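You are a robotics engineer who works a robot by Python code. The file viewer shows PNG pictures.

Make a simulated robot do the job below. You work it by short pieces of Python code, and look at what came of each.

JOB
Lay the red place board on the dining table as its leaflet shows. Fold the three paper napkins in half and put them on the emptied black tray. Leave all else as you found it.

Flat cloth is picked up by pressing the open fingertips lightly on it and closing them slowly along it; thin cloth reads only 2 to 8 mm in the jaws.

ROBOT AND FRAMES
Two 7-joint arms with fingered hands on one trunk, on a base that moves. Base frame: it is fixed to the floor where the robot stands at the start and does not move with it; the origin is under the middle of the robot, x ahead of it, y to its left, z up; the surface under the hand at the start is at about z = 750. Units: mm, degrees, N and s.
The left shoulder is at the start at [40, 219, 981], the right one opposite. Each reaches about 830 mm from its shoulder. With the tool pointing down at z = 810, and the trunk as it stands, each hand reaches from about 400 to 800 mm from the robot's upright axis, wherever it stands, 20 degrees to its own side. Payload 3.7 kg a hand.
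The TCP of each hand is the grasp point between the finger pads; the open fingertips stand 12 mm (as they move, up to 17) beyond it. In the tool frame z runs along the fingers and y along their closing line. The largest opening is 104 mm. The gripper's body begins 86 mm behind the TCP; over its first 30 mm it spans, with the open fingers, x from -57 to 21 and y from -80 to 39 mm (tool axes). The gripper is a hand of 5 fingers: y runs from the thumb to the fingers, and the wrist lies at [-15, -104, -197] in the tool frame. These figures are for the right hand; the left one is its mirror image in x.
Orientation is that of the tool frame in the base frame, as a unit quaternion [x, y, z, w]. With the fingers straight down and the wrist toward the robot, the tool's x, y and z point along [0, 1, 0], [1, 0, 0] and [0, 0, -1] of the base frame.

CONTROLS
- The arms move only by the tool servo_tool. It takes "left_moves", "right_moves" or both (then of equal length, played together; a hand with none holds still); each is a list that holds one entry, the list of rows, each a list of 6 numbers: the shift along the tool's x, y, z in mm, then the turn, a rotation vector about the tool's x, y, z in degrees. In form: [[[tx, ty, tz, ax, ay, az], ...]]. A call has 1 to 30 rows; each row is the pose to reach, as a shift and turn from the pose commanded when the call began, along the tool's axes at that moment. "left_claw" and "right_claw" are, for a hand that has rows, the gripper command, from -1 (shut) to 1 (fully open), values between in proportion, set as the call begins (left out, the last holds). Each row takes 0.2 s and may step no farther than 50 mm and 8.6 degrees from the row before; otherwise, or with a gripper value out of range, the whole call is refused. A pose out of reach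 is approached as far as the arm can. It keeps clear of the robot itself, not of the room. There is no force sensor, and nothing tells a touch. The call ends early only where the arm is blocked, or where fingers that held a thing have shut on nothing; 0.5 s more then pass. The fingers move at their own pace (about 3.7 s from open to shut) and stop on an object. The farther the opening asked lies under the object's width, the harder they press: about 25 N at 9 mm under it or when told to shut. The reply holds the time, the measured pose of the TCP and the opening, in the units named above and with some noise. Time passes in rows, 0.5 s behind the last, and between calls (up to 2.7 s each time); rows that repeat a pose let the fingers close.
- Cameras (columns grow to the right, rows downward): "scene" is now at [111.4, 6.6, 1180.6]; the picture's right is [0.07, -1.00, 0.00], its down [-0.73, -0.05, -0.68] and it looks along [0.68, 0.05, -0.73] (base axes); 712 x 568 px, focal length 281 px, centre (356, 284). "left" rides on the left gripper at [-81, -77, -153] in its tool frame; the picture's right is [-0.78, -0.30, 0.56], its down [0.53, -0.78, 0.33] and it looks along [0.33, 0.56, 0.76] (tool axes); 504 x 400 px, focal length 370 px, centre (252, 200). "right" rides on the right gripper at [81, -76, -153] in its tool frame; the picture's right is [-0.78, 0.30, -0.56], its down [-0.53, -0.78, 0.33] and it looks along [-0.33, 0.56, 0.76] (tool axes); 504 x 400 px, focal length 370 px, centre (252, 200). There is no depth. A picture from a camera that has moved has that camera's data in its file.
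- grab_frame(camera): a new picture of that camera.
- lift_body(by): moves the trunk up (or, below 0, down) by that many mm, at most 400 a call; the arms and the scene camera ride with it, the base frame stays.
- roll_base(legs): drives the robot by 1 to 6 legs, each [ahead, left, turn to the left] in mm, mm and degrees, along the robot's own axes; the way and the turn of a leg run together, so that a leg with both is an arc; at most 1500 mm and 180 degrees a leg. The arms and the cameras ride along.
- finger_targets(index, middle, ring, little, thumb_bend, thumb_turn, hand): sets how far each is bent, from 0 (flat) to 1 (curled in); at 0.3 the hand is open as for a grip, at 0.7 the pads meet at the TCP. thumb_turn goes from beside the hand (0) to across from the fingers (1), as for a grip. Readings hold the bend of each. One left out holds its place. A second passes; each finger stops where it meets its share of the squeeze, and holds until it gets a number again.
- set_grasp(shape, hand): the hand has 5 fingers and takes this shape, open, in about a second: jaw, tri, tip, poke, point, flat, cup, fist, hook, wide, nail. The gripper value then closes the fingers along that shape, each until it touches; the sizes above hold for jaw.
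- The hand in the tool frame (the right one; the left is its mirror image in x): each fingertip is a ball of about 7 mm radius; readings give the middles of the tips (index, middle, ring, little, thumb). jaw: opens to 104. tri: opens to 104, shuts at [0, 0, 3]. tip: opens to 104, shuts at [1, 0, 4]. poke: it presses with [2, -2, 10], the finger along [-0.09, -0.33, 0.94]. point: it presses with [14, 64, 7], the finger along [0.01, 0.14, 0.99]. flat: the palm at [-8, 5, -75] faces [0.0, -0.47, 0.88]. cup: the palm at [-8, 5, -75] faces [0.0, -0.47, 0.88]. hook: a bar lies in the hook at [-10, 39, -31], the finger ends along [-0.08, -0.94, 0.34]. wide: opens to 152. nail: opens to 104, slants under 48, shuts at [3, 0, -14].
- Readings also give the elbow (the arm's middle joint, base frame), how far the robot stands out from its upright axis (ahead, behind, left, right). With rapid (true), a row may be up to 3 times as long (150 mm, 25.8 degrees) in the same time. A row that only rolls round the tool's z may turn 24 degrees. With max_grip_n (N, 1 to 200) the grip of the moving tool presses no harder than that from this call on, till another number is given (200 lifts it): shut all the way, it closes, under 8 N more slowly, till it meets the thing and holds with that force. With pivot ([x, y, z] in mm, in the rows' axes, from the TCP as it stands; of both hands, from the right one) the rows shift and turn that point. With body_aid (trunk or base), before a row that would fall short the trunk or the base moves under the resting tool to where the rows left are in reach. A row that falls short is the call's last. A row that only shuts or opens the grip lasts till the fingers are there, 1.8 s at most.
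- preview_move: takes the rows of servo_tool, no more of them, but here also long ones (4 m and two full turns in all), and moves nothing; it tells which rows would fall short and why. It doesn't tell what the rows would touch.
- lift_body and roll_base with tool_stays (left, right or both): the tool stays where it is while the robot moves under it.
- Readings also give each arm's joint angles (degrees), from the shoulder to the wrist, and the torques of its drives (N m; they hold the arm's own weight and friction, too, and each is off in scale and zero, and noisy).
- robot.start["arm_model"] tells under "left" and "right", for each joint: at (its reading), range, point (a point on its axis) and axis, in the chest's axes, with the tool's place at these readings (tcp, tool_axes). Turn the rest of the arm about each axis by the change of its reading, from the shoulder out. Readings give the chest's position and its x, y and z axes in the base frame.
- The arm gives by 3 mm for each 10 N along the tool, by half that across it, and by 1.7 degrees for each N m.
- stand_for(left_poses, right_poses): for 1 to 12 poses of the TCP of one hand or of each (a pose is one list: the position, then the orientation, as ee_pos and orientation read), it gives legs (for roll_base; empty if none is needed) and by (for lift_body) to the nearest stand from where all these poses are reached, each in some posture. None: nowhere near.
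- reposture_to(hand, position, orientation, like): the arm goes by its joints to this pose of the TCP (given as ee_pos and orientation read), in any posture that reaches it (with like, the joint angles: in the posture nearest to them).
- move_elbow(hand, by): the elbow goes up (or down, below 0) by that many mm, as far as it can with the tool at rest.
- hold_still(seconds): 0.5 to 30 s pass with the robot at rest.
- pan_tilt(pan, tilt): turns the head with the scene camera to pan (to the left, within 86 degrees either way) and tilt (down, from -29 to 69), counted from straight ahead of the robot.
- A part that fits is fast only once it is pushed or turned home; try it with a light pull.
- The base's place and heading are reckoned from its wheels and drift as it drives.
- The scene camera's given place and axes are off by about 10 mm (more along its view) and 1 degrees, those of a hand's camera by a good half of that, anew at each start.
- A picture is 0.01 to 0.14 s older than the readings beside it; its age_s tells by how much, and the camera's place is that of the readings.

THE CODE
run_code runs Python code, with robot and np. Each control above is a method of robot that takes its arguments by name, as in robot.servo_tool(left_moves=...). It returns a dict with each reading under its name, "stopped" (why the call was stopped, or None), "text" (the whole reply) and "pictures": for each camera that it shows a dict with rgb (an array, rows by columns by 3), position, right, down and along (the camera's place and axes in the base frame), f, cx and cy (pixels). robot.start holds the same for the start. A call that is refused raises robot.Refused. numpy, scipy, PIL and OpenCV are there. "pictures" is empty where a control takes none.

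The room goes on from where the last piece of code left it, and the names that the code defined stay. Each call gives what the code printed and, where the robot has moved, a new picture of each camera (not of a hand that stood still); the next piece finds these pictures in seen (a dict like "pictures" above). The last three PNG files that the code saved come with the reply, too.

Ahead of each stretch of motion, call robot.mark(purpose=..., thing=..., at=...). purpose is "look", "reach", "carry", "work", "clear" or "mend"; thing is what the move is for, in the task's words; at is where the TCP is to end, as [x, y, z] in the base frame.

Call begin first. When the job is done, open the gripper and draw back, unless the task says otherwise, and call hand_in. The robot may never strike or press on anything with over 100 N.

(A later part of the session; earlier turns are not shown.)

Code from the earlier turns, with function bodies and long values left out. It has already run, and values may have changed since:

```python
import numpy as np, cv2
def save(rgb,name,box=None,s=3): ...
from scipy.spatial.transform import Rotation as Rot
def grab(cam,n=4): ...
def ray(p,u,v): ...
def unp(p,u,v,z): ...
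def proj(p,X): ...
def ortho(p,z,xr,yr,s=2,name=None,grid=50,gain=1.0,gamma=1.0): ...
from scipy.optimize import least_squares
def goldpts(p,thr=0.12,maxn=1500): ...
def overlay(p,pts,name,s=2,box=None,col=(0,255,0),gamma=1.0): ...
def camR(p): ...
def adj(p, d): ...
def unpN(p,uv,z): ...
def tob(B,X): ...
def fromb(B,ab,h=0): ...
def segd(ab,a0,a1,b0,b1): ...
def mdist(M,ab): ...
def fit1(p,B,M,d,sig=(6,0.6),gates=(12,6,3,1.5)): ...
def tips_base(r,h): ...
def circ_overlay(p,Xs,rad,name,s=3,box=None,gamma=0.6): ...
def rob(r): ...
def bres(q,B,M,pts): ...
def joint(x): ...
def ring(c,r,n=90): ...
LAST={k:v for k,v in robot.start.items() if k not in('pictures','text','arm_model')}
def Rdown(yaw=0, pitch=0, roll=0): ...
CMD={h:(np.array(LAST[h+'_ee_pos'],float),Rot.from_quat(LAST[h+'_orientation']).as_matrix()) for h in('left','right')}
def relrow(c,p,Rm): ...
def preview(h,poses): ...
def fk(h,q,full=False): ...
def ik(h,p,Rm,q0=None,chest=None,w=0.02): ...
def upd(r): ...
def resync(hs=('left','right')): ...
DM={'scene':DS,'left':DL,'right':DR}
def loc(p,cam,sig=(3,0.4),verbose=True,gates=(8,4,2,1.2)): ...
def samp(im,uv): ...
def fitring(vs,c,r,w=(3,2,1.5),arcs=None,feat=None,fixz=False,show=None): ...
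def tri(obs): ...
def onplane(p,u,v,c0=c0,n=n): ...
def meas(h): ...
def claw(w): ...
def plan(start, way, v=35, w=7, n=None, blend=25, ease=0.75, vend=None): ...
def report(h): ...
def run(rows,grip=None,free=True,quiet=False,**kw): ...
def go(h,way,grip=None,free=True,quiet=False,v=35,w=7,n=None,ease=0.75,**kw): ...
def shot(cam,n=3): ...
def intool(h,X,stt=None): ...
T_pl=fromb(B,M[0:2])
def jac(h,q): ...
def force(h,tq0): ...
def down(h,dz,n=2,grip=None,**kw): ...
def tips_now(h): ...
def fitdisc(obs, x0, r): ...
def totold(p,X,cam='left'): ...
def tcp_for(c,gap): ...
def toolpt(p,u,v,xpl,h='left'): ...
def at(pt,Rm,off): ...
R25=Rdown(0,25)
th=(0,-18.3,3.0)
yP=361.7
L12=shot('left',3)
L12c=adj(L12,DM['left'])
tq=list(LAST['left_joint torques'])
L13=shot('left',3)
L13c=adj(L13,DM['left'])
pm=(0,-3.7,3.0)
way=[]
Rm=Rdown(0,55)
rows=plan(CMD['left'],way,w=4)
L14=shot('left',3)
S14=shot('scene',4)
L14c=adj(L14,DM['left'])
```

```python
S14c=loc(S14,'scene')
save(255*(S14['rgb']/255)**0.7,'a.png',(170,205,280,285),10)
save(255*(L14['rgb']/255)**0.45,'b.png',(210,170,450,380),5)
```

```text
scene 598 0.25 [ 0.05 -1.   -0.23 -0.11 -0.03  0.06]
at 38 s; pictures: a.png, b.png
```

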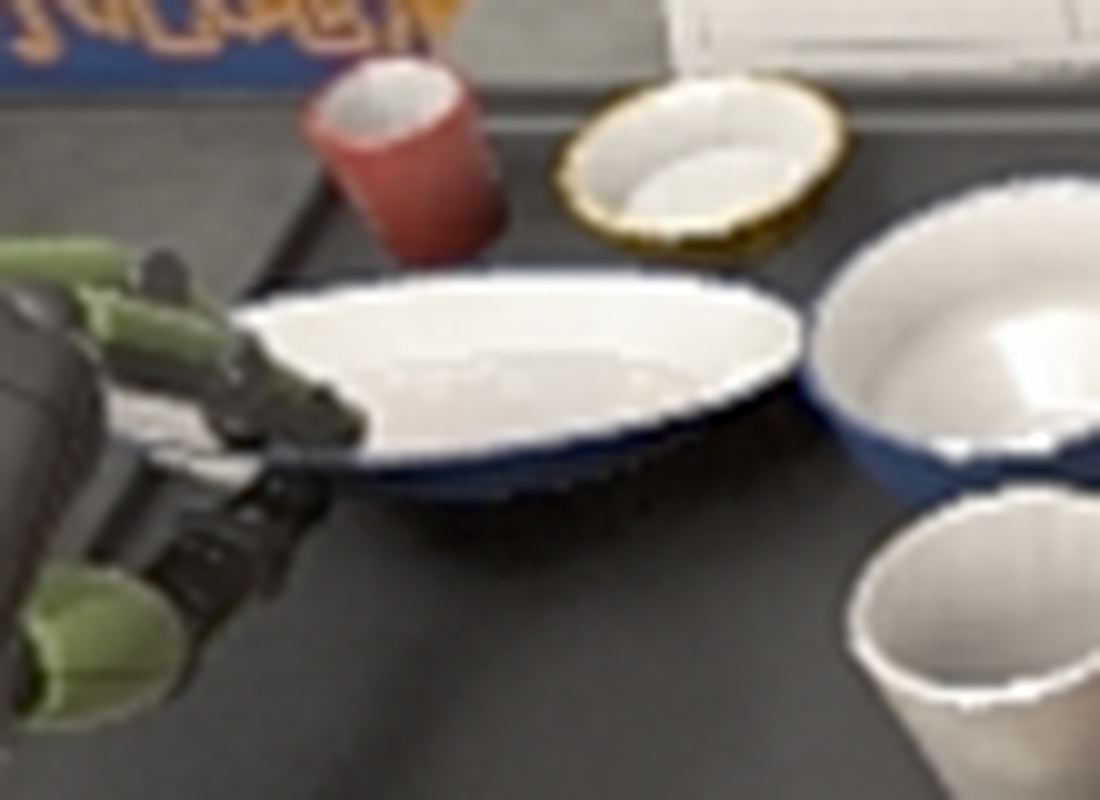

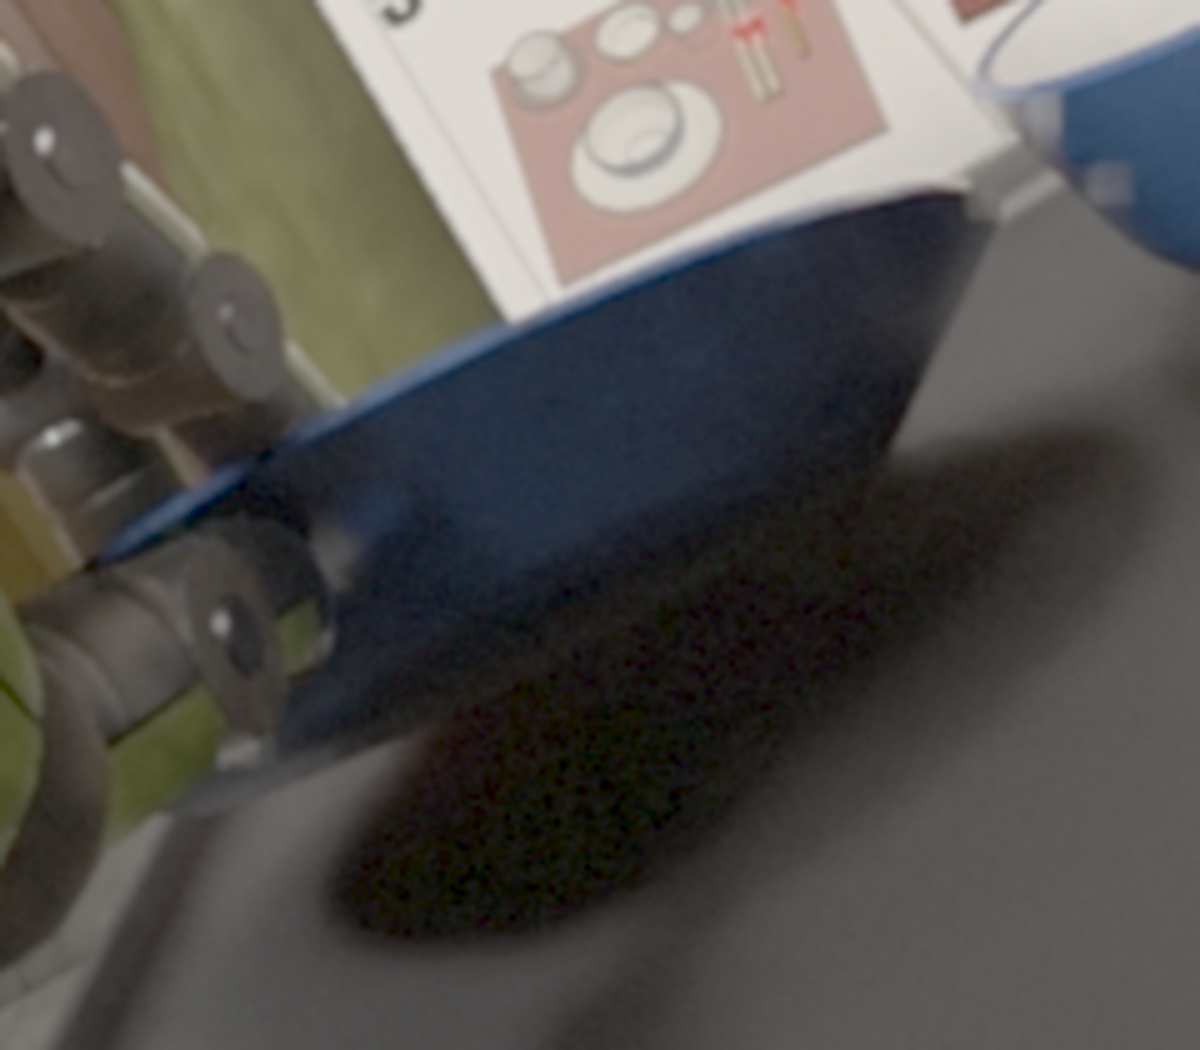

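```python
def fitdisc2(obs,x0,r):
    def rimpts(x):
        Rm=Rot.from_rotvec([x[3],x[4],0]).as_matrix(); t=np.linspace(0,2*np.pi,1440,endpoint=False)
        return x[:3]+r*(np.outer(np.cos(t),Rm[:,0])+np.outer(np.sin(t),Rm[:,1])),Rm
    def f(x):
        X,_=rimpts(x); out=[]
        for p,pts in obs:
            uv=proj(p,X); 
            for q in pts:
                i=np.argmin(np.linalg.norm(uv-q,axis=1)); tg=uv[(i+1)%1440]-uv[i-1]; tg/=np.linalg.norm(tg); d=q-uv[i]; out.append(d[0]*tg[1]-d[1]*tg[0])
        return np.array(out)
    s=least_squares(f,x0,x_scale=[1,1,1,.02,.02]); X,Rm=rimpts(s.x); return s.x[:3],Rm,np.abs(s.fun).mean(),X
pl=np.array([(110,547),(230,467),(340,405),(500,325),(640,265),(780,222),(900,192),(960,190)])/5+[210,170]
ps=np.array([(230,312),(350,283),(480,267),(620,263),(740,280),(812,322),(770,378),(680,412),(560,445),(440,465),(340,467)])/10+[170,205]
c,Rm,e,X=fitdisc2([(L14c,pl),(S14c,ps)],np.array([625,361,798,0,0.4]),75.3)
print(c,Rm[:,2],e,np.degrees(np.arccos(Rm[2,2])))
base=np.array([c-17*Rm[:,2]+52*(np.cos(t)*Rm[:,0]+np.sin(t)*Rm[:,1]) for t in np.linspace(0,6.28,36)]); print('lowest base',base[base[:,2].argmin()],'lowest rim',X[:,2].min())
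tb=tips_base(LAST,'left')[[0,1,4]]; loc_=(tb-c)@Rm; print(np.hypot(loc_[:,0],loc_[:,1]),loc_[:,2])
```

```text
[626.8583059  359.6957577  798.62620385] [ 0.38459448 -0.00492946  0.92307247] 0.7029464463661309 22.62052822328258
lowest base [668.32021846 359.66518841 762.93434382] lowest rim 769.663861829255
[59.25318104 58.02944543 64.08485788] [ 2.22241858  1.45930564 -8.92191519]
at 38 s; pictures: none, as the robot has not moved
```

```python
pc_t=intool('left',c); pn_t=meas('left')[1].T@Rm[:,2]; print(pc_t,pn_t)
psi=-50; dv=np.array([np.cos(np.radians(psi)),np.sin(np.radians(psi)),0])
Rh=Rdown(psi,58); hov=T_pl-58*dv; hov[2]=835
way=[((569,362,880),Rdown(0,61),14),((510,235,882),Rdown(-30,61),24),((hov[0]+3,hov[1]+25,875),Rdown(psi,60),24),(hov,Rh,14)]
rows=plan(CMD['left'],way,w=5); print(len(rows),preview('left',rows).split('\n')[0])
```

```text
[-0.90090929 13.72948964 61.10666447] [-0.00076815  0.97611758 -0.21724151]
21 every row is in reach
at 38 s; pictures: scene
```

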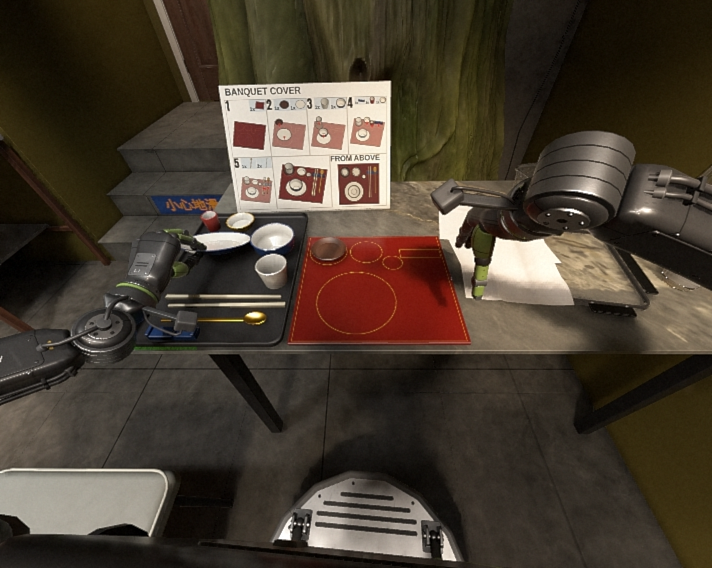

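```python
r=go('left',way[:1],w=5); print(LAST['left_fingertips'])
L15=shot('left',3); S15=shot('scene',4)
a=(255*(L14['rgb']/255)**0.45).astype(np.uint8)[170:380,210:450]; b=(255*(L15['rgb']/255)**0.45).astype(np.uint8)[170:380,210:450]
save(np.concatenate([a,b],1),'a.png',None,3)
```

```text
left pos [569.6 362.3 879.8] err [ 0.6  0.3 -0.2] [ 0.1 -0.  -0.1] w 0.4 bend [0.7, 0.71, 1.0, 1.0, 0.66, 1.0]
   q [49.3, 89.7, -70.0, 126.6, -42.5, -45.3, 122.5] tq [8.88, 7.21, 7.21, 0.59, -1.11, -0.9, 0.22]
[[-6.1, 5.3, 4.4], [9.4, 2.6, 4.1], [25.4, -4.4, -65.7], [37.7, -4.6, -71.0], [-0.7, -9.4, 0.9]]
at 39 s; pictures: scene, left, a.png
```

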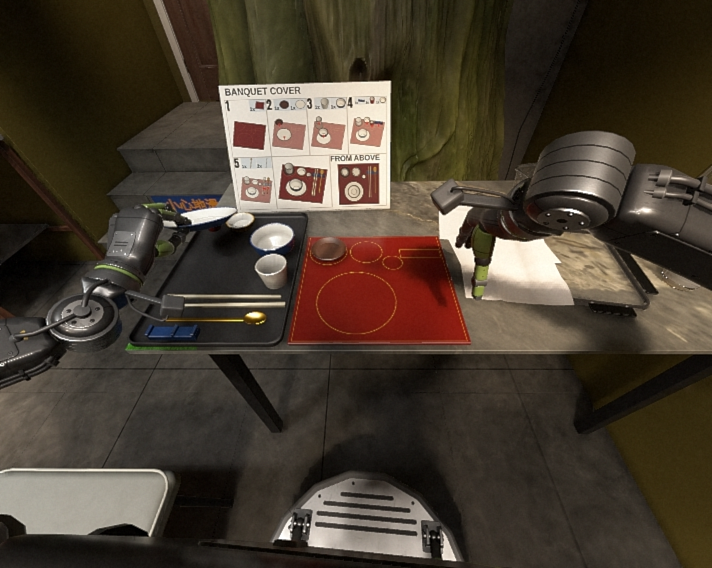

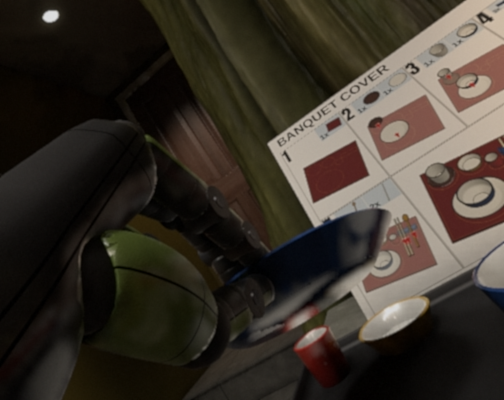

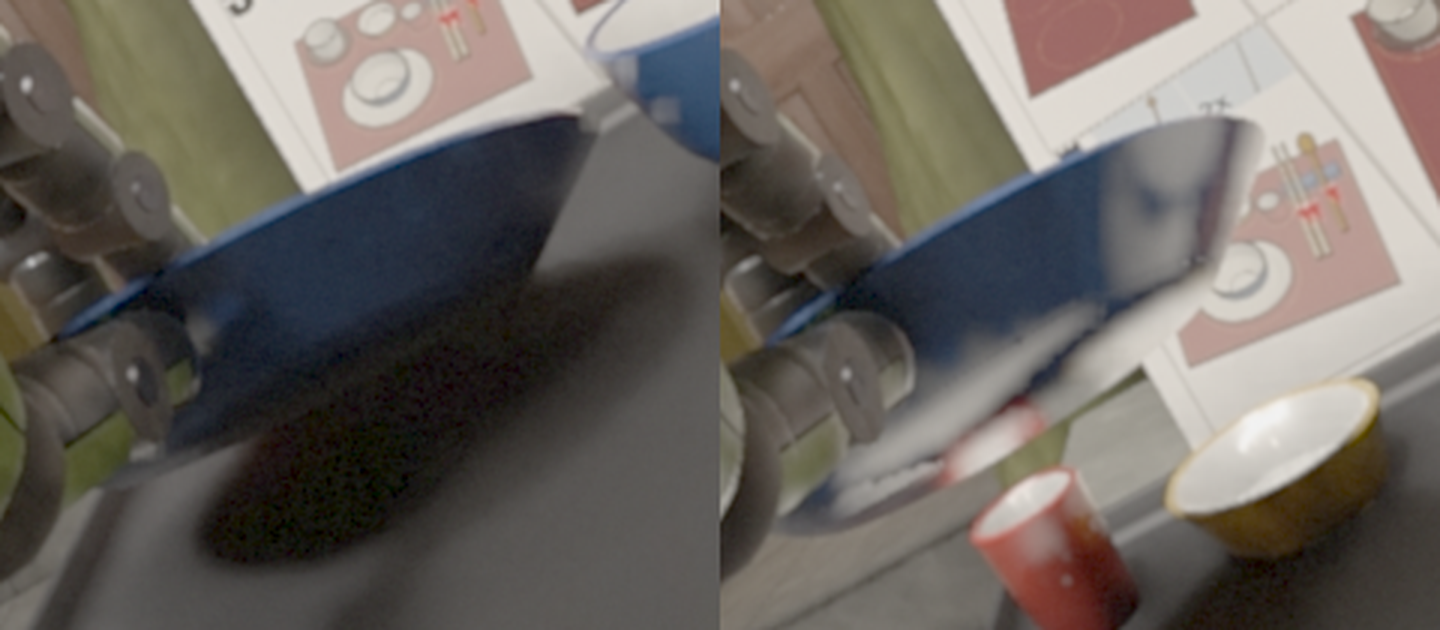

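```python
way=[((510,235,888),Rdown(-30,62),32),((hov[0]+3,hov[1]+22,875),Rdown(psi,61),30),(hov,Rh,18)]
r=go('left',way,w=7); print(LAST['left_fingertips'],LAST['left_elbow'])
L16=shot('left',3); S16=shot('scene',4)
S16c=loc(S16,'scene')
save(255*(S16['rgb']/255)**0.7,'a.png',(280,235,410,345),9)
save(255*(L16['rgb']/255)**0.45,'b.png',(210,170,450,380),5)
```

```text
left pos [472.9  80.  835. ] err [ 0.3 -0.2  0. ] [-0. -0. -0.] w 0.0 bend [0.7, 0.71, 1.0, 1.0, 0.66, 1.0]
   q [53.6, 70.2, -80.3, 133.1, -71.2, -20.2, 135.7] tq [9.97, 4.62, 6.24, 3.07, -0.52, -1.07, 0.25]
[[-8.5, 4.3, 3.9], [7.2, 3.6, 3.7], [25.4, -4.4, -65.7], [37.7, -4.6, -71.0], [0.0, -9.8, 0.3]] [198.8, 511.0, 909.1]
scene 386 0.27 [ 0.14 -1.46  0.4  -0.17 -0.03  0.13]
at 43 s; pictures: scene, left, a.png, b.png
```

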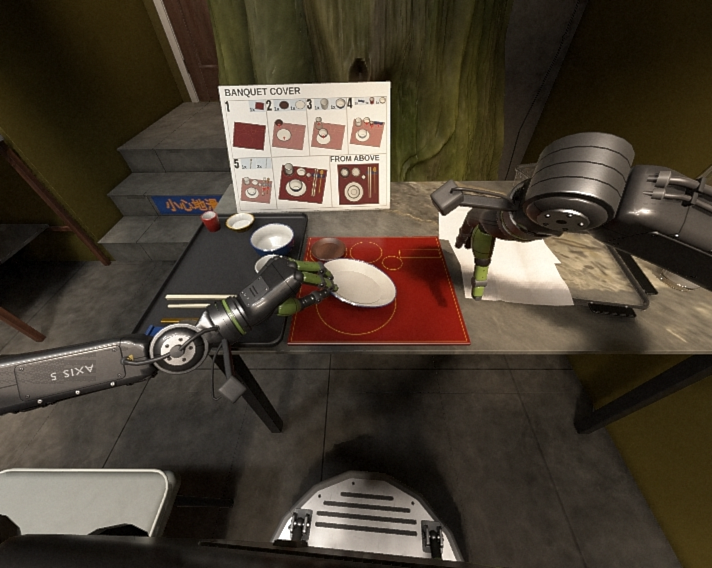

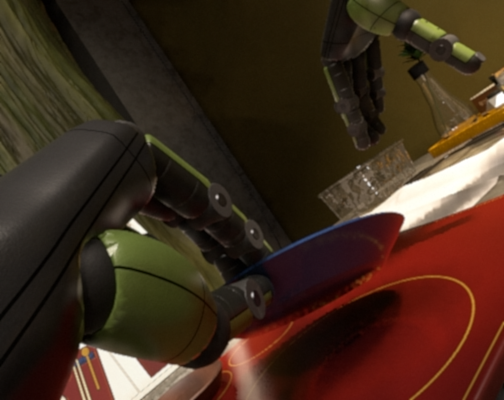

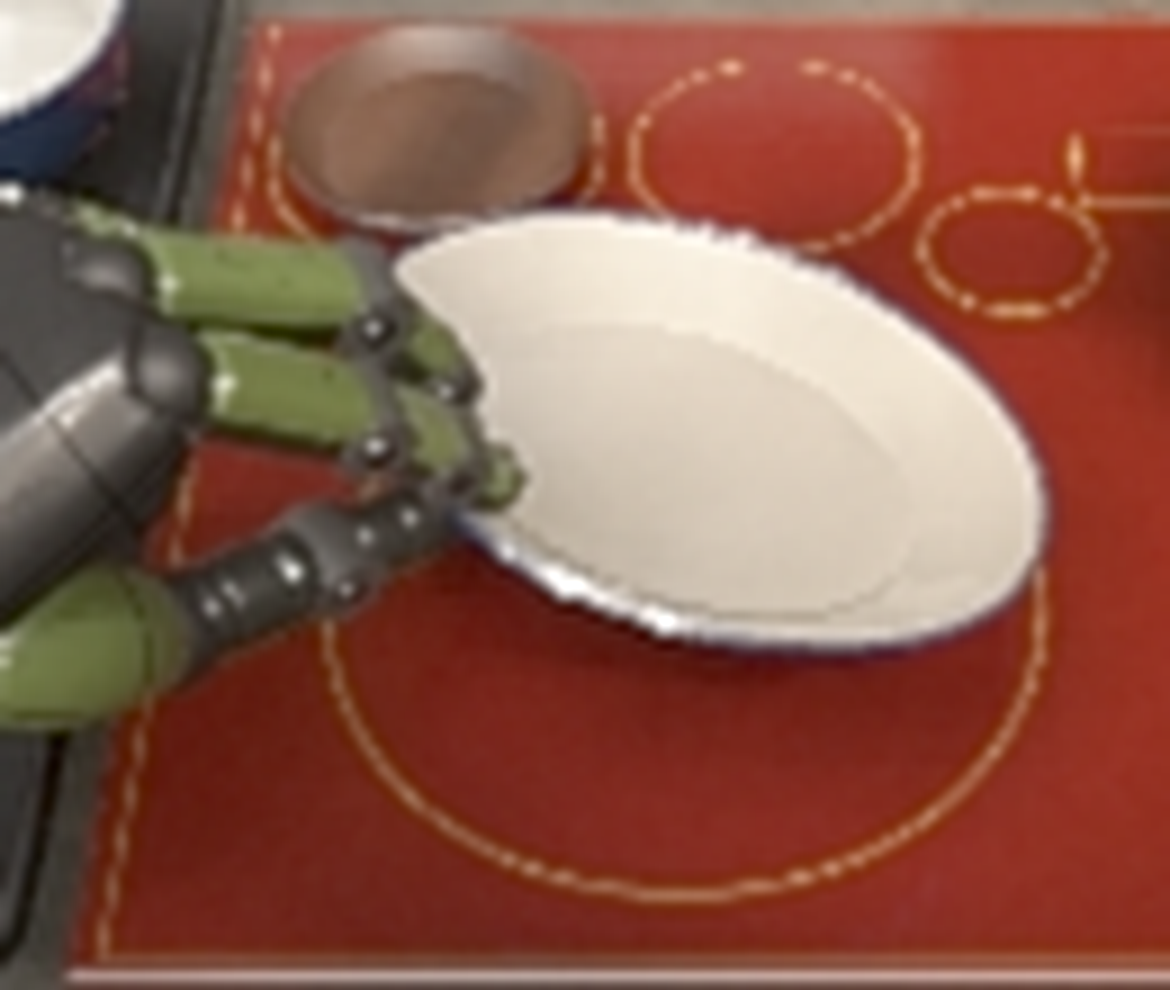

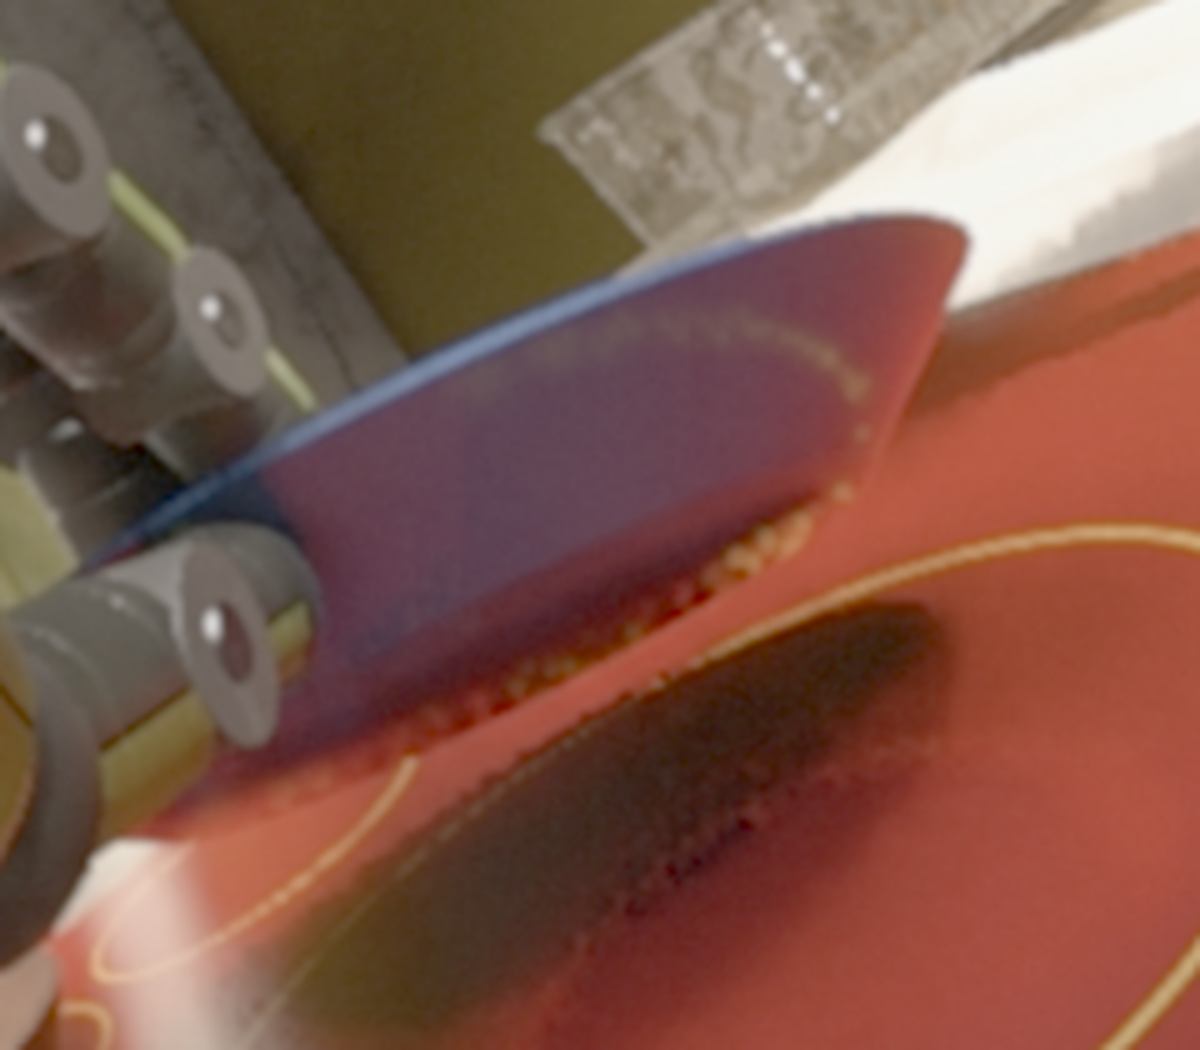

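```python
L16c=loc(L16,'left')
pl=np.array([(130,535),(230,467),(320,411),(410,360),(500,320),(620,274),(750,238),(830,217),(900,212),(950,220),(970,243)])/5+[210,170]
ps=np.array([(395,262),(470,225),(560,207),(660,215),(760,240),(860,283),(950,345),(1020,425),(1050,510),(1020,595),(940,642),(830,660),(720,650),(620,622),(530,575),(470,530)])/9+[280,235]
c,Rm,e,X=fitdisc2([(L16c,pl),(S16c,ps)],np.array([510,36,812,0.25,0.25]),75.3)
print(c,Rm[:,2],e,np.degrees(np.arccos(Rm[2,2])), 'azim',np.degrees(np.arctan2(Rm[1,2],Rm[0,2])))
base=np.array([c-17*Rm[:,2]+52*(np.cos(t)*Rm[:,0]+np.sin(t)*Rm[:,1]) for t in np.linspace(0,6.28,72)]); low=base[base[:,2].argmin()]; print('lowest base',low,'lowest rim',X[:,2].min())
print('told-world at tcp',totold(L16,[473,80,835])-[473,80,835])
tb=tips_base(LAST,'left')[[0,1,4]]; loc_=(tb-c)@Rm; print(np.hypot(loc_[:,0],loc_[:,1]),loc_[:,2])
```

```text
left 528 0.27 [ 2.14  1.39  2.64  0.41 -0.22  0.52]
[516.51785665  32.54248027 810.63312989] [ 0.24498423 -0.27805528  0.92879922] 0.8535878283405374 21.75159788602414 azim -48.617915824986696
lowest base [542.72998594  -0.28679663 775.58797536] lowest rim 782.728263457841
told-world at tcp [-2.06952299  2.25843035  0.53194208]
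[65.24688436 64.69747487 70.33509024] [  2.21221536   1.70386456 -10.94710856]
at 43 s; pictures: none, as the robot has not moved
```

```python
az=np.array([Rm[0,2],Rm[1,2],0]);az/=np.linalg.norm(az); ax=np.cross([0,0,1],az); tau0=np.arccos(Rm[2,2])
off=totold(L16,[473,80,835])-[473,80,835]
thumb_w=tips_base(LAST,'left')[4]-off; tho=np.array([0,-9.5,0.8])
Pv=T_pl+52*az; rel=thumb_w-low
way=[(at(Pv+rel+off+[0,0,1],Rdown(psi,58),tho),Rdown(psi,58),9)]
for fr,pt in [(0.35,55),(0.7,51),(1.0,48)]:
    q=Pv+Rot.from_rotvec(-ax*tau0*fr).apply(rel)+off; q[2]=max(q[2],767.6); print(q.round(1))
    way.append((at(q,Rdown(psi,pt),tho),Rdown(psi,pt),10 if fr<1 else 7))
rows=plan(CMD['left'],way); print(len(rows),preview('left',rows).split('\n')[0])
r=run({'left':rows},free=False); print(LAST['left_fingertips'],tips_base(LAST,'left')[4])
L17=shot('left',2); S17=shot('scene',4); S17c=loc(S17,'scene')
pp=fitring([S17c],(510,36,776.6),74,w=(6,3,1.5),feat=(0,1,1),arcs=[[(-170,90)]],fixz=True)
```

```text
[467.5  85.1 795.8]
[465.   87.9 780.4]
[464.   89.1 767.6]
9 every row is in reach
left pos [467.2  83.2 779.1] err [-0.5 -1.5  3.9] [-0.3 -0.4 -0.1] w 0.4 bend [0.71, 0.72, 1.0, 1.0, 0.65, 1.0]
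   q [55.7, 69.2, -86.7, 131.3, -57.2, -17.1, 120.9] tq [7.77, 4.63, 2.84, 0.74, -0.07, -0.11, 0.0]
[[-5.6, 1.7, 4.1], [8.5, 3.3, 1.9], [25.4, -4.4, -65.7], [37.7, -4.6, -71.0], [0.1, -12.3, 1.7]] [462.87820502  88.54424592 768.75828236]
scene 386 0.29 [ 0.65 -1.55  0.45 -0.16 -0.1   0.19]
ring [514.2  35.3 776.6] dia 148.0 mad 0.52 86
at 45 s; pictures: scene, left
```

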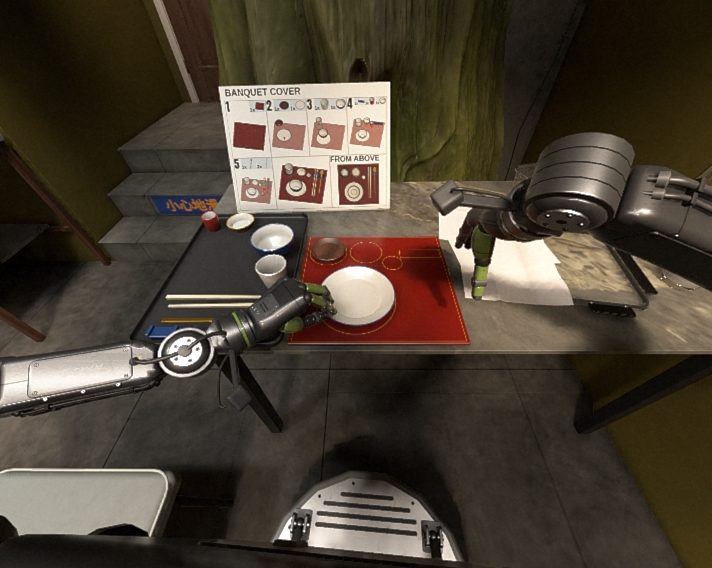

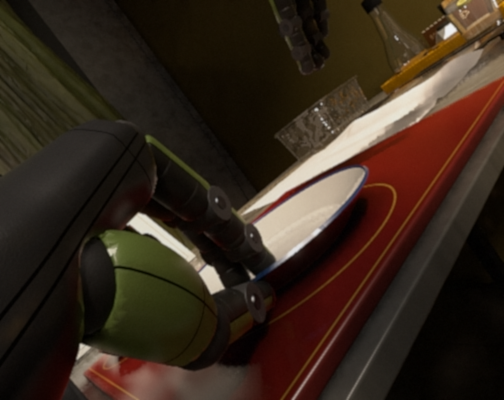

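```python
L17c=loc(L17,'left')
pp2=fitring([S17c,L17c],(512,36,777),74,w=(4,2,1.5),feat=(0,1,1),arcs=[[(-170,90)],[(-190,0)]])
ortho(S17c,776.6,(410,620),(-70,140),5,'a.png',gamma=0.7)
save(255*(L17['rgb']/255)**0.45,'b.png',(200,150,420,340),5)
```

```text
left 771 0.13 [ 1.83  0.54  2.31  0.3  -0.39  0.39]
ring [513.2  35.2 777.6] dia 147.7 mad 0.68 127
at 45 s; pictures: a.png, b.png
```

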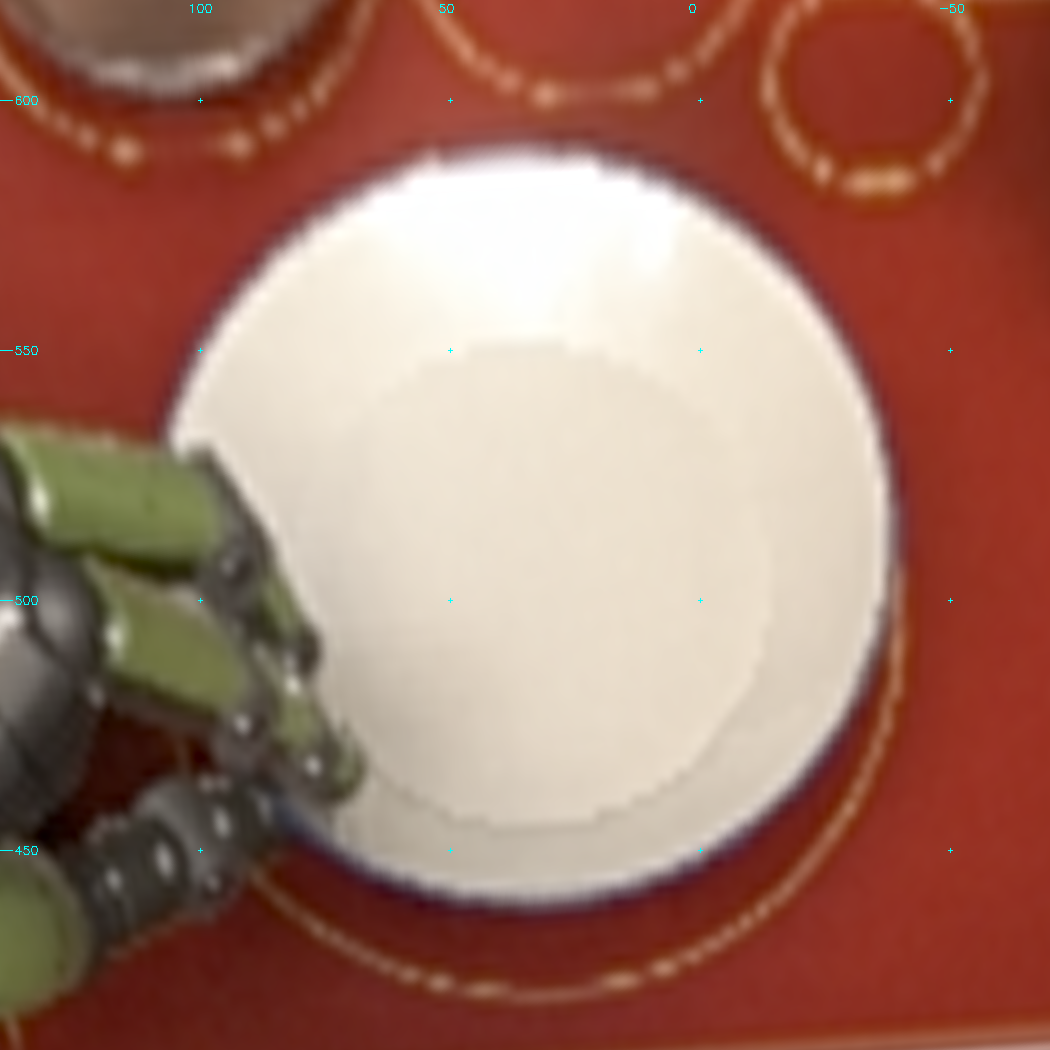

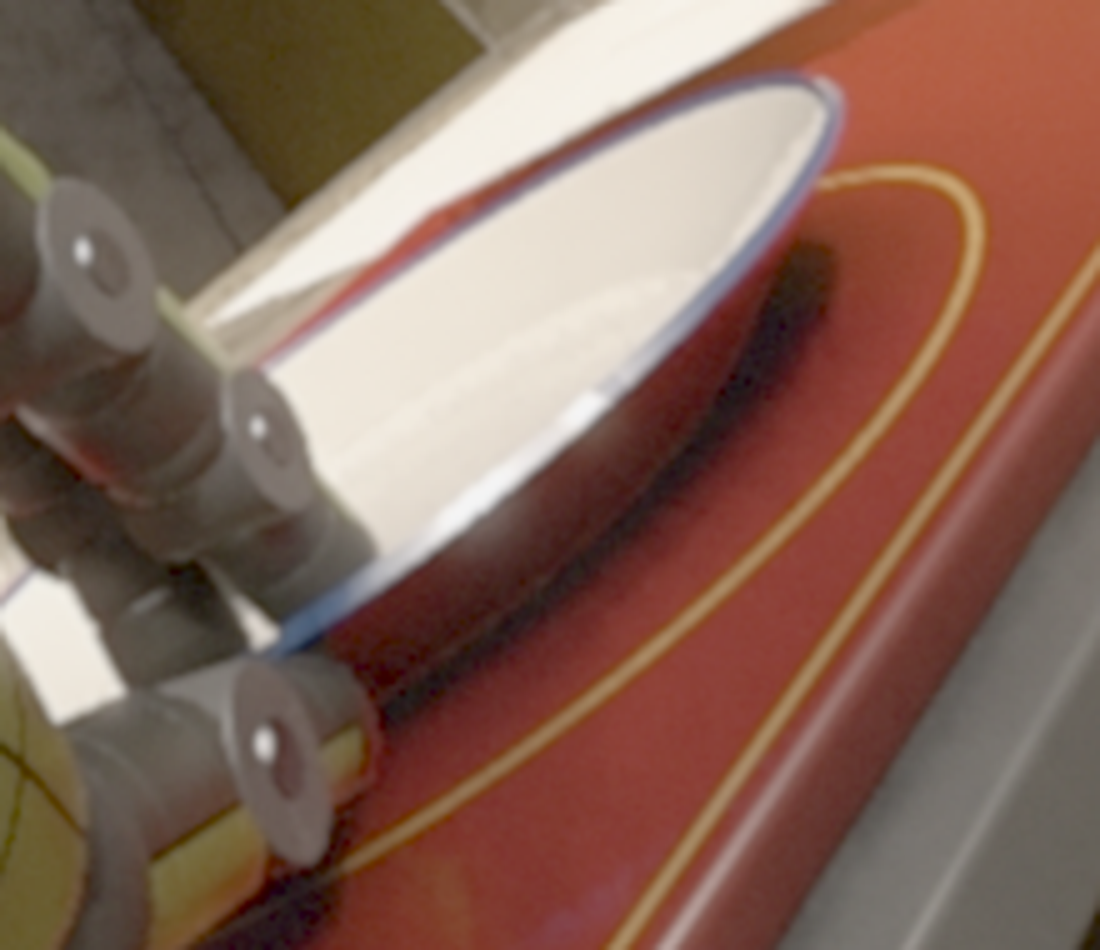

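```python
p0,R0m=CMD['left']; p1=p0+[-3,0.3,3]
r=run({'left':[(p1,R0m)]},free=False,quiet=True)
robot.mark(purpose='clear',thing='plate',at=[450,105,810])
tw=p1+R0m@np.array([0,-12.3,1.7]); tw[2]=767.8
rows=[(at(tw-dv*s+[0,0,dz],R0m,(0,yy,2.5)),R0m) for s,yy,dz in[(0,-14,0),(2,-16.5,0),(6,-19,0),(14,-19,1),(22,-19,12),(24,-19,32)]]
r=run({'left':rows},{'left':claw(24)},free=False,quiet=True)
robot.mark(purpose='reach',thing='cup',at=[551.4,208.4,792])
Rcup=Rdown(-55)
way=[((485,135,865),Rdown(-52,30)),((551.4,208.4,850),Rcup,28)]
rows=plan(CMD['left'],way); print(len(rows),preview('left',rows).split('\n')[0])
r=run({'left':rows},{'left':claw(80)}); print(LAST['left_fingertips'])
L18=shot('left',3); S18=shot('scene',4); S18c=loc(S18,'scene'); L18c=loc(L18,'left')
pp=fitring([S18c],(510,36,776.6),74,w=(6,3,1.5),feat=(0,1,1),fixz=True)
```

```text
9 every row is in reach
left pos [550.9 208.  850.6] err [-0.5 -0.4  0.6] [ 0.   0.3 -0.1] w 79.2 bend [0.4, 0.39, 0.95, 0.96, 0.39, 0.99]
   q [75.3, 55.0, -57.1, 100.4, 93.2, -75.9, -12.4] tq [14.86, 1.69, 6.03, 0.14, 0.13, 0.72, 0.18]
[[-8.9, 47.4, 3.8], [8.6, 47.3, 4.0], [25.6, -7.1, -54.8], [36.8, -8.6, -60.7], [-0.2, -48.0, 2.9]]
scene 444 0.31 [ 0.9  -1.39  0.74 -0.13 -0.08  0.18]
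left 1035 0.16 [-0.23  1.08  0.31  0.3  -0.12 -0.25]
ring [512.6  36.5 776.6] dia 147.8 mad 0.52 90
at 52 s; pictures: scene, left
```

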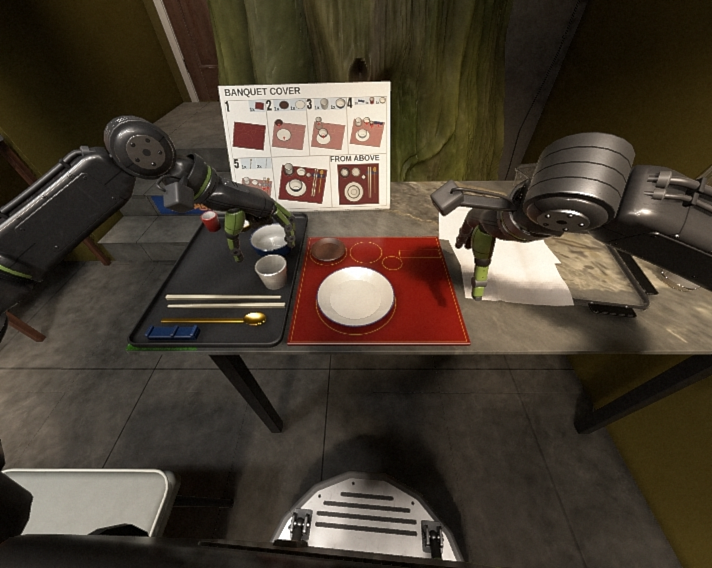

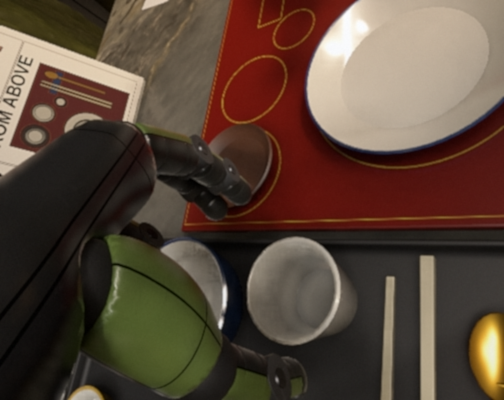

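```python
L18m=adj(L18,DM['left'])
cu=fitring([L18m],(551.4,208.4,806.4),31,w=(4,2,1.5),feat=(1,1,1),fixz=True)
pp=fitring([L18c,S18c],(512,36,776.6),74,w=(3,1.5),feat=(0,1,1),arcs=[[(0,170)],None])
r=go('left',[((cu[0],cu[1],815),Rcup,22),((cu[0],cu[1],795),Rcup,12)],quiet=True)
p0,R0m=CMD['left']
r=run({'left':[(p0,R0m)]*5},{'left':-1},free=False,max_grip_n=10); print(LAST['left_fingertips'])
```

```text
ring [551.1 207.8 806.4] dia 61.1 mad 0.01 91
ring [511.3  36.6 777.9] dia 147.5 mad 0.49 135
left pos [550.8 208.1 794.6] err [-0.2  0.2 -0.2] [-0.1  0.2  0. ] w 47.6 bend [0.53, 0.53, 1.0, 1.0, 0.52, 1.0]
   q [68.2, 56.3, -58.5, 101.9, 89.7, -69.1, -14.3] tq [14.77, 3.2, 6.48, 0.42, 0.17, 0.78, 0.19]
[[-8.2, 28.9, 4.6], [9.6, 30.1, 4.1], [24.8, -5.8, -64.7], [35.4, -7.3, -68.9], [-0.6, -34.0, 3.8]]
at 56 s; pictures: scene, left
```

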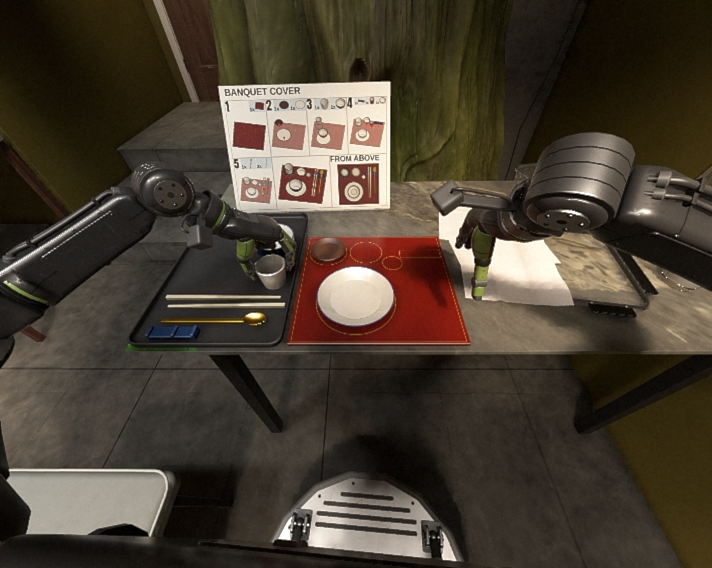

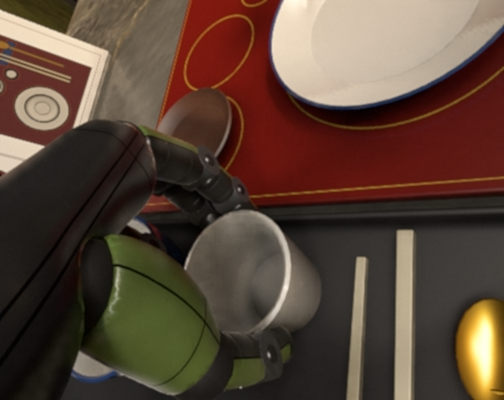

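```python
robot.mark(purpose='carry',thing='cup',at=[648,110.5,802])
Rq=Rdown(-45)
r=go('left',[((549,206,828),Rcup,18),((580,150,842),Rdown(-50),28),((646.5,112,822),Rq,22)]); print(LAST['left_fingertips'])
L19=shot('left',3); S19=shot('scene',4); S19c=loc(S19,'scene'); L19c=loc(L19,'left')
cu2=fitring([L19c,S19c],(646.5,112,833),30.6,w=(4,2,1.5),feat=(1,1,1),arcs=[[(-230,20)],None])
ortho(L19c,771.5,(580,720),(30,180),5,'a.png',gamma=0.6)
save(255*(S19['rgb']/255)**0.7,'b.png',(280,190,380,280),10)
```

```text
left pos [646.4 111.7 822.2] err [-0.1 -0.3  0.2] [0.2 0.2 0. ] w 47.6 bend [0.53, 0.53, 1.0, 1.0, 0.52, 1.0]
   q [78.7, 33.0, -63.8, 81.4, 77.5, -71.1, -0.8] tq [18.52, 0.89, 6.64, 1.28, -0.09, 0.99, 0.25]
[[-8.2, 28.9, 4.6], [9.6, 30.1, 4.1], [25.6, -4.3, -64.9], [37.2, -6.0, -70.4], [-0.6, -34.0, 3.8]]
scene 447 0.28 [ 0.86 -1.56  0.59 -0.15 -0.07  0.13]
left 1246 0.25 [-3.92  0.54  1.86  0.05  0.66 -0.31]
ring [649.9 113.6 832.3] dia 61.1 mad 0.25 154
at 58 s; pictures: scene, left, a.png, b.png
```

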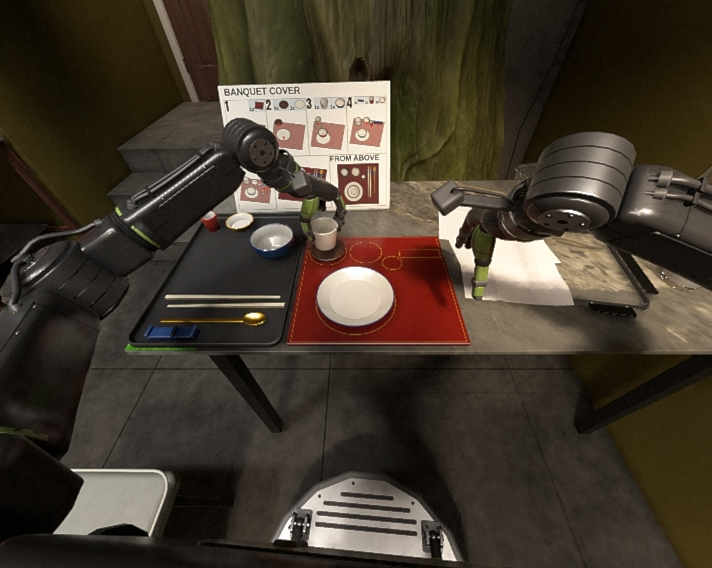

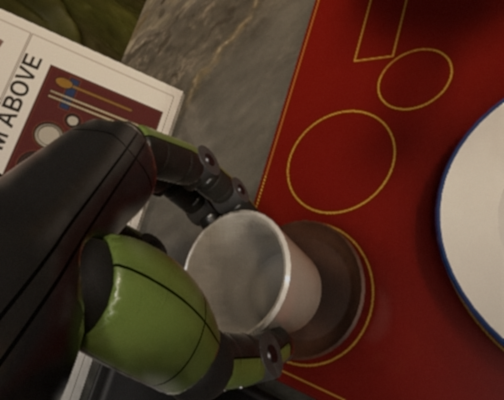

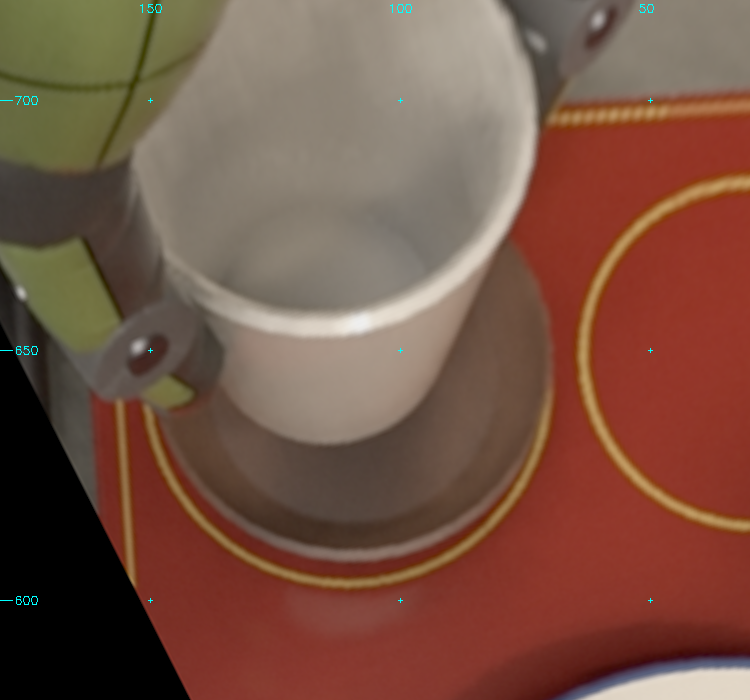

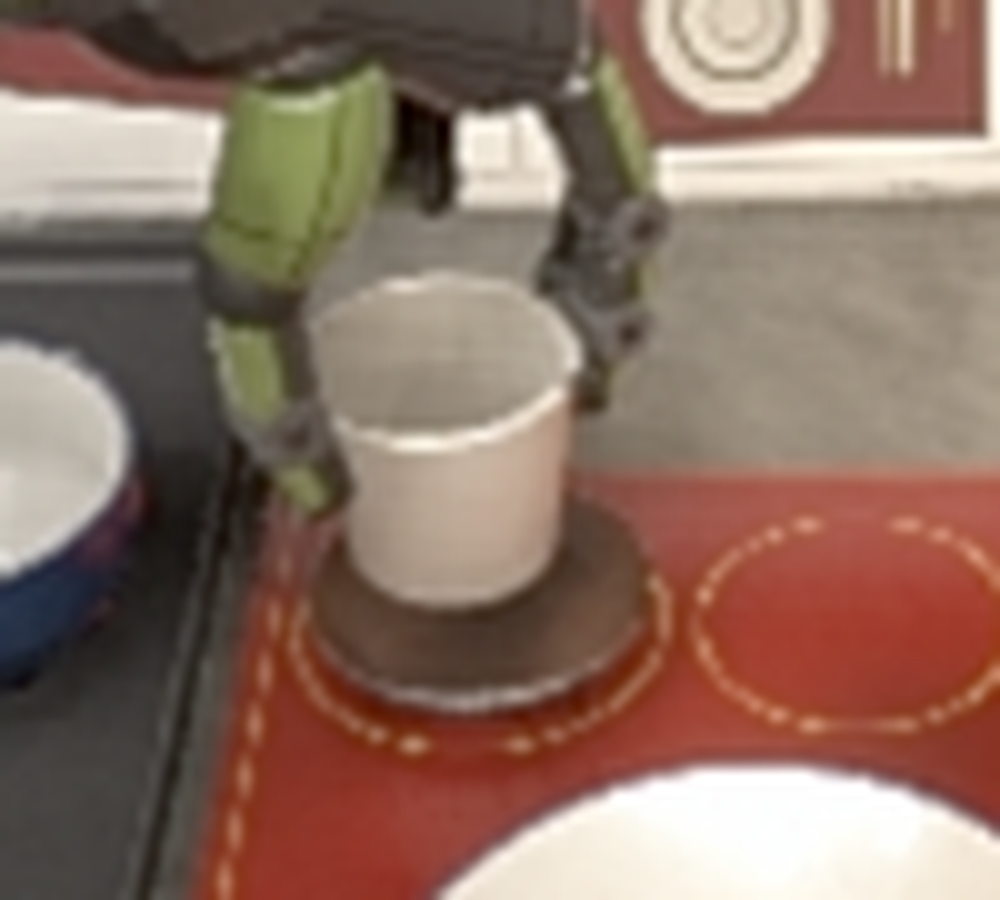

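```python
p0,R0m=CMD['left']; tq=list(LAST['left_joint torques'])
r=go('left',[(p0+[-1.7,-3.3,-12],R0m,10),(p0+[-1.7,-3.3,-20],R0m,5)],free=False); print(force('left',tq))
```

```text
left pos [644.3 108.2 803.2] err [-0.5 -0.4  1.1] [0.1 0.  0. ] w 47.2 bend [0.53, 0.53, 1.0, 1.0, 0.52, 1.0]
   q [76.6, 33.2, -64.3, 82.4, 76.1, -69.2, -0.4] tq [16.83, 1.63, 5.38, 0.9, -0.09, 0.43, 0.09]
[ 1.0264429  -1.05985559  2.75291531]
at 60 s; pictures: scene, left
```

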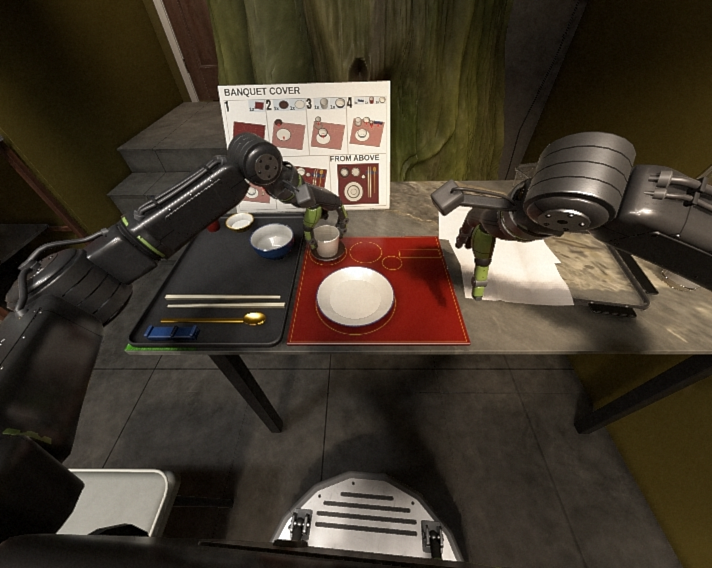

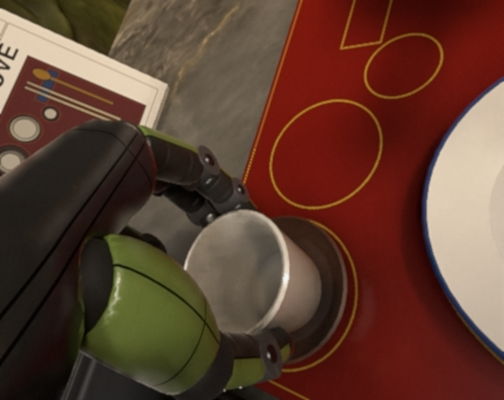

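```python
p0,R0m=meas('left'); p0=CMD['left'][0]+[0,0,0.8]; R0m=CMD['left'][1]
robot.mark(purpose='clear',thing='cup',at=[644,110,850])
r=run({'left':[(p0,R0m)]*4},{'left':claw(82)},free=False,quiet=True,max_grip_n=200)
robot.mark(purpose='reach',thing='bowl',at=[642,231,801])
Rb=Rdown(-10)
r=go('left',[(p0+[0,0,42],R0m,18),((642,170,858),Rdown(-28),30),((641,231,842),Rb,25)],grip=1.0); print(LAST['left_fingertips'])
L20=shot('left',3); S20=shot('scene',4); S20c=loc(S20,'scene'); L20c=loc(L20,'left'); L20m=adj(L20,DM['left'])
bo=fitring([L20m],(642,231,805.2),48.5,w=(4,2,1.5),feat=(0,0,1),arcs=[[(-190,20)]],fixz=True)
bw=fitring([L20c,S20c],(642,231,805.2),47,w=(3,2,1.5),feat=(1,1,0),arcs=[[(-190,20)],None])
cu3=fitring([S20c,L20c],(648,110,813.4),30.6,w=(3,2,1.5),feat=(1,1,1))
overlay(L20m,proj(L20m,ring(bo[:3],bo[3],60)),'a.png',4,(130,150,400,400),gamma=0.5)
```

```text
left pos [640.4 231.5 841.5] err [-0.6  0.5 -0.5] [0.  0.  0.2] w 98.7 bend [0.3, 0.3, 0.95, 0.97, 0.34, 0.98]
   q [79.5, 47.2, -63.6, 93.0, 63.6, -77.4, 32.2] tq [16.93, 1.1, 5.89, 0.68, -0.51, 0.59, 0.15]
[[-9.8, 59.1, 2.7], [8.9, 59.4, 4.1], [25.6, -7.0, -55.6], [36.2, -9.2, -62.1], [-0.3, -58.9, 0.9]]
scene 442 0.28 [ 0.54 -1.76  0.41 -0.17 -0.05  0.09]
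left 550 0.12 [-0.88  0.85  1.71  0.08  0.24 -0.09]
ring [643.  230.9 805.2] dia 96.4 mad 0.03 71
ring [641.6 231.9 804.4] dia 93.3 mad 0.45 124
ring [645.6 110.5 815.4] dia 60.6 mad 0.27 158
at 64 s; pictures: scene, left, a.png
```

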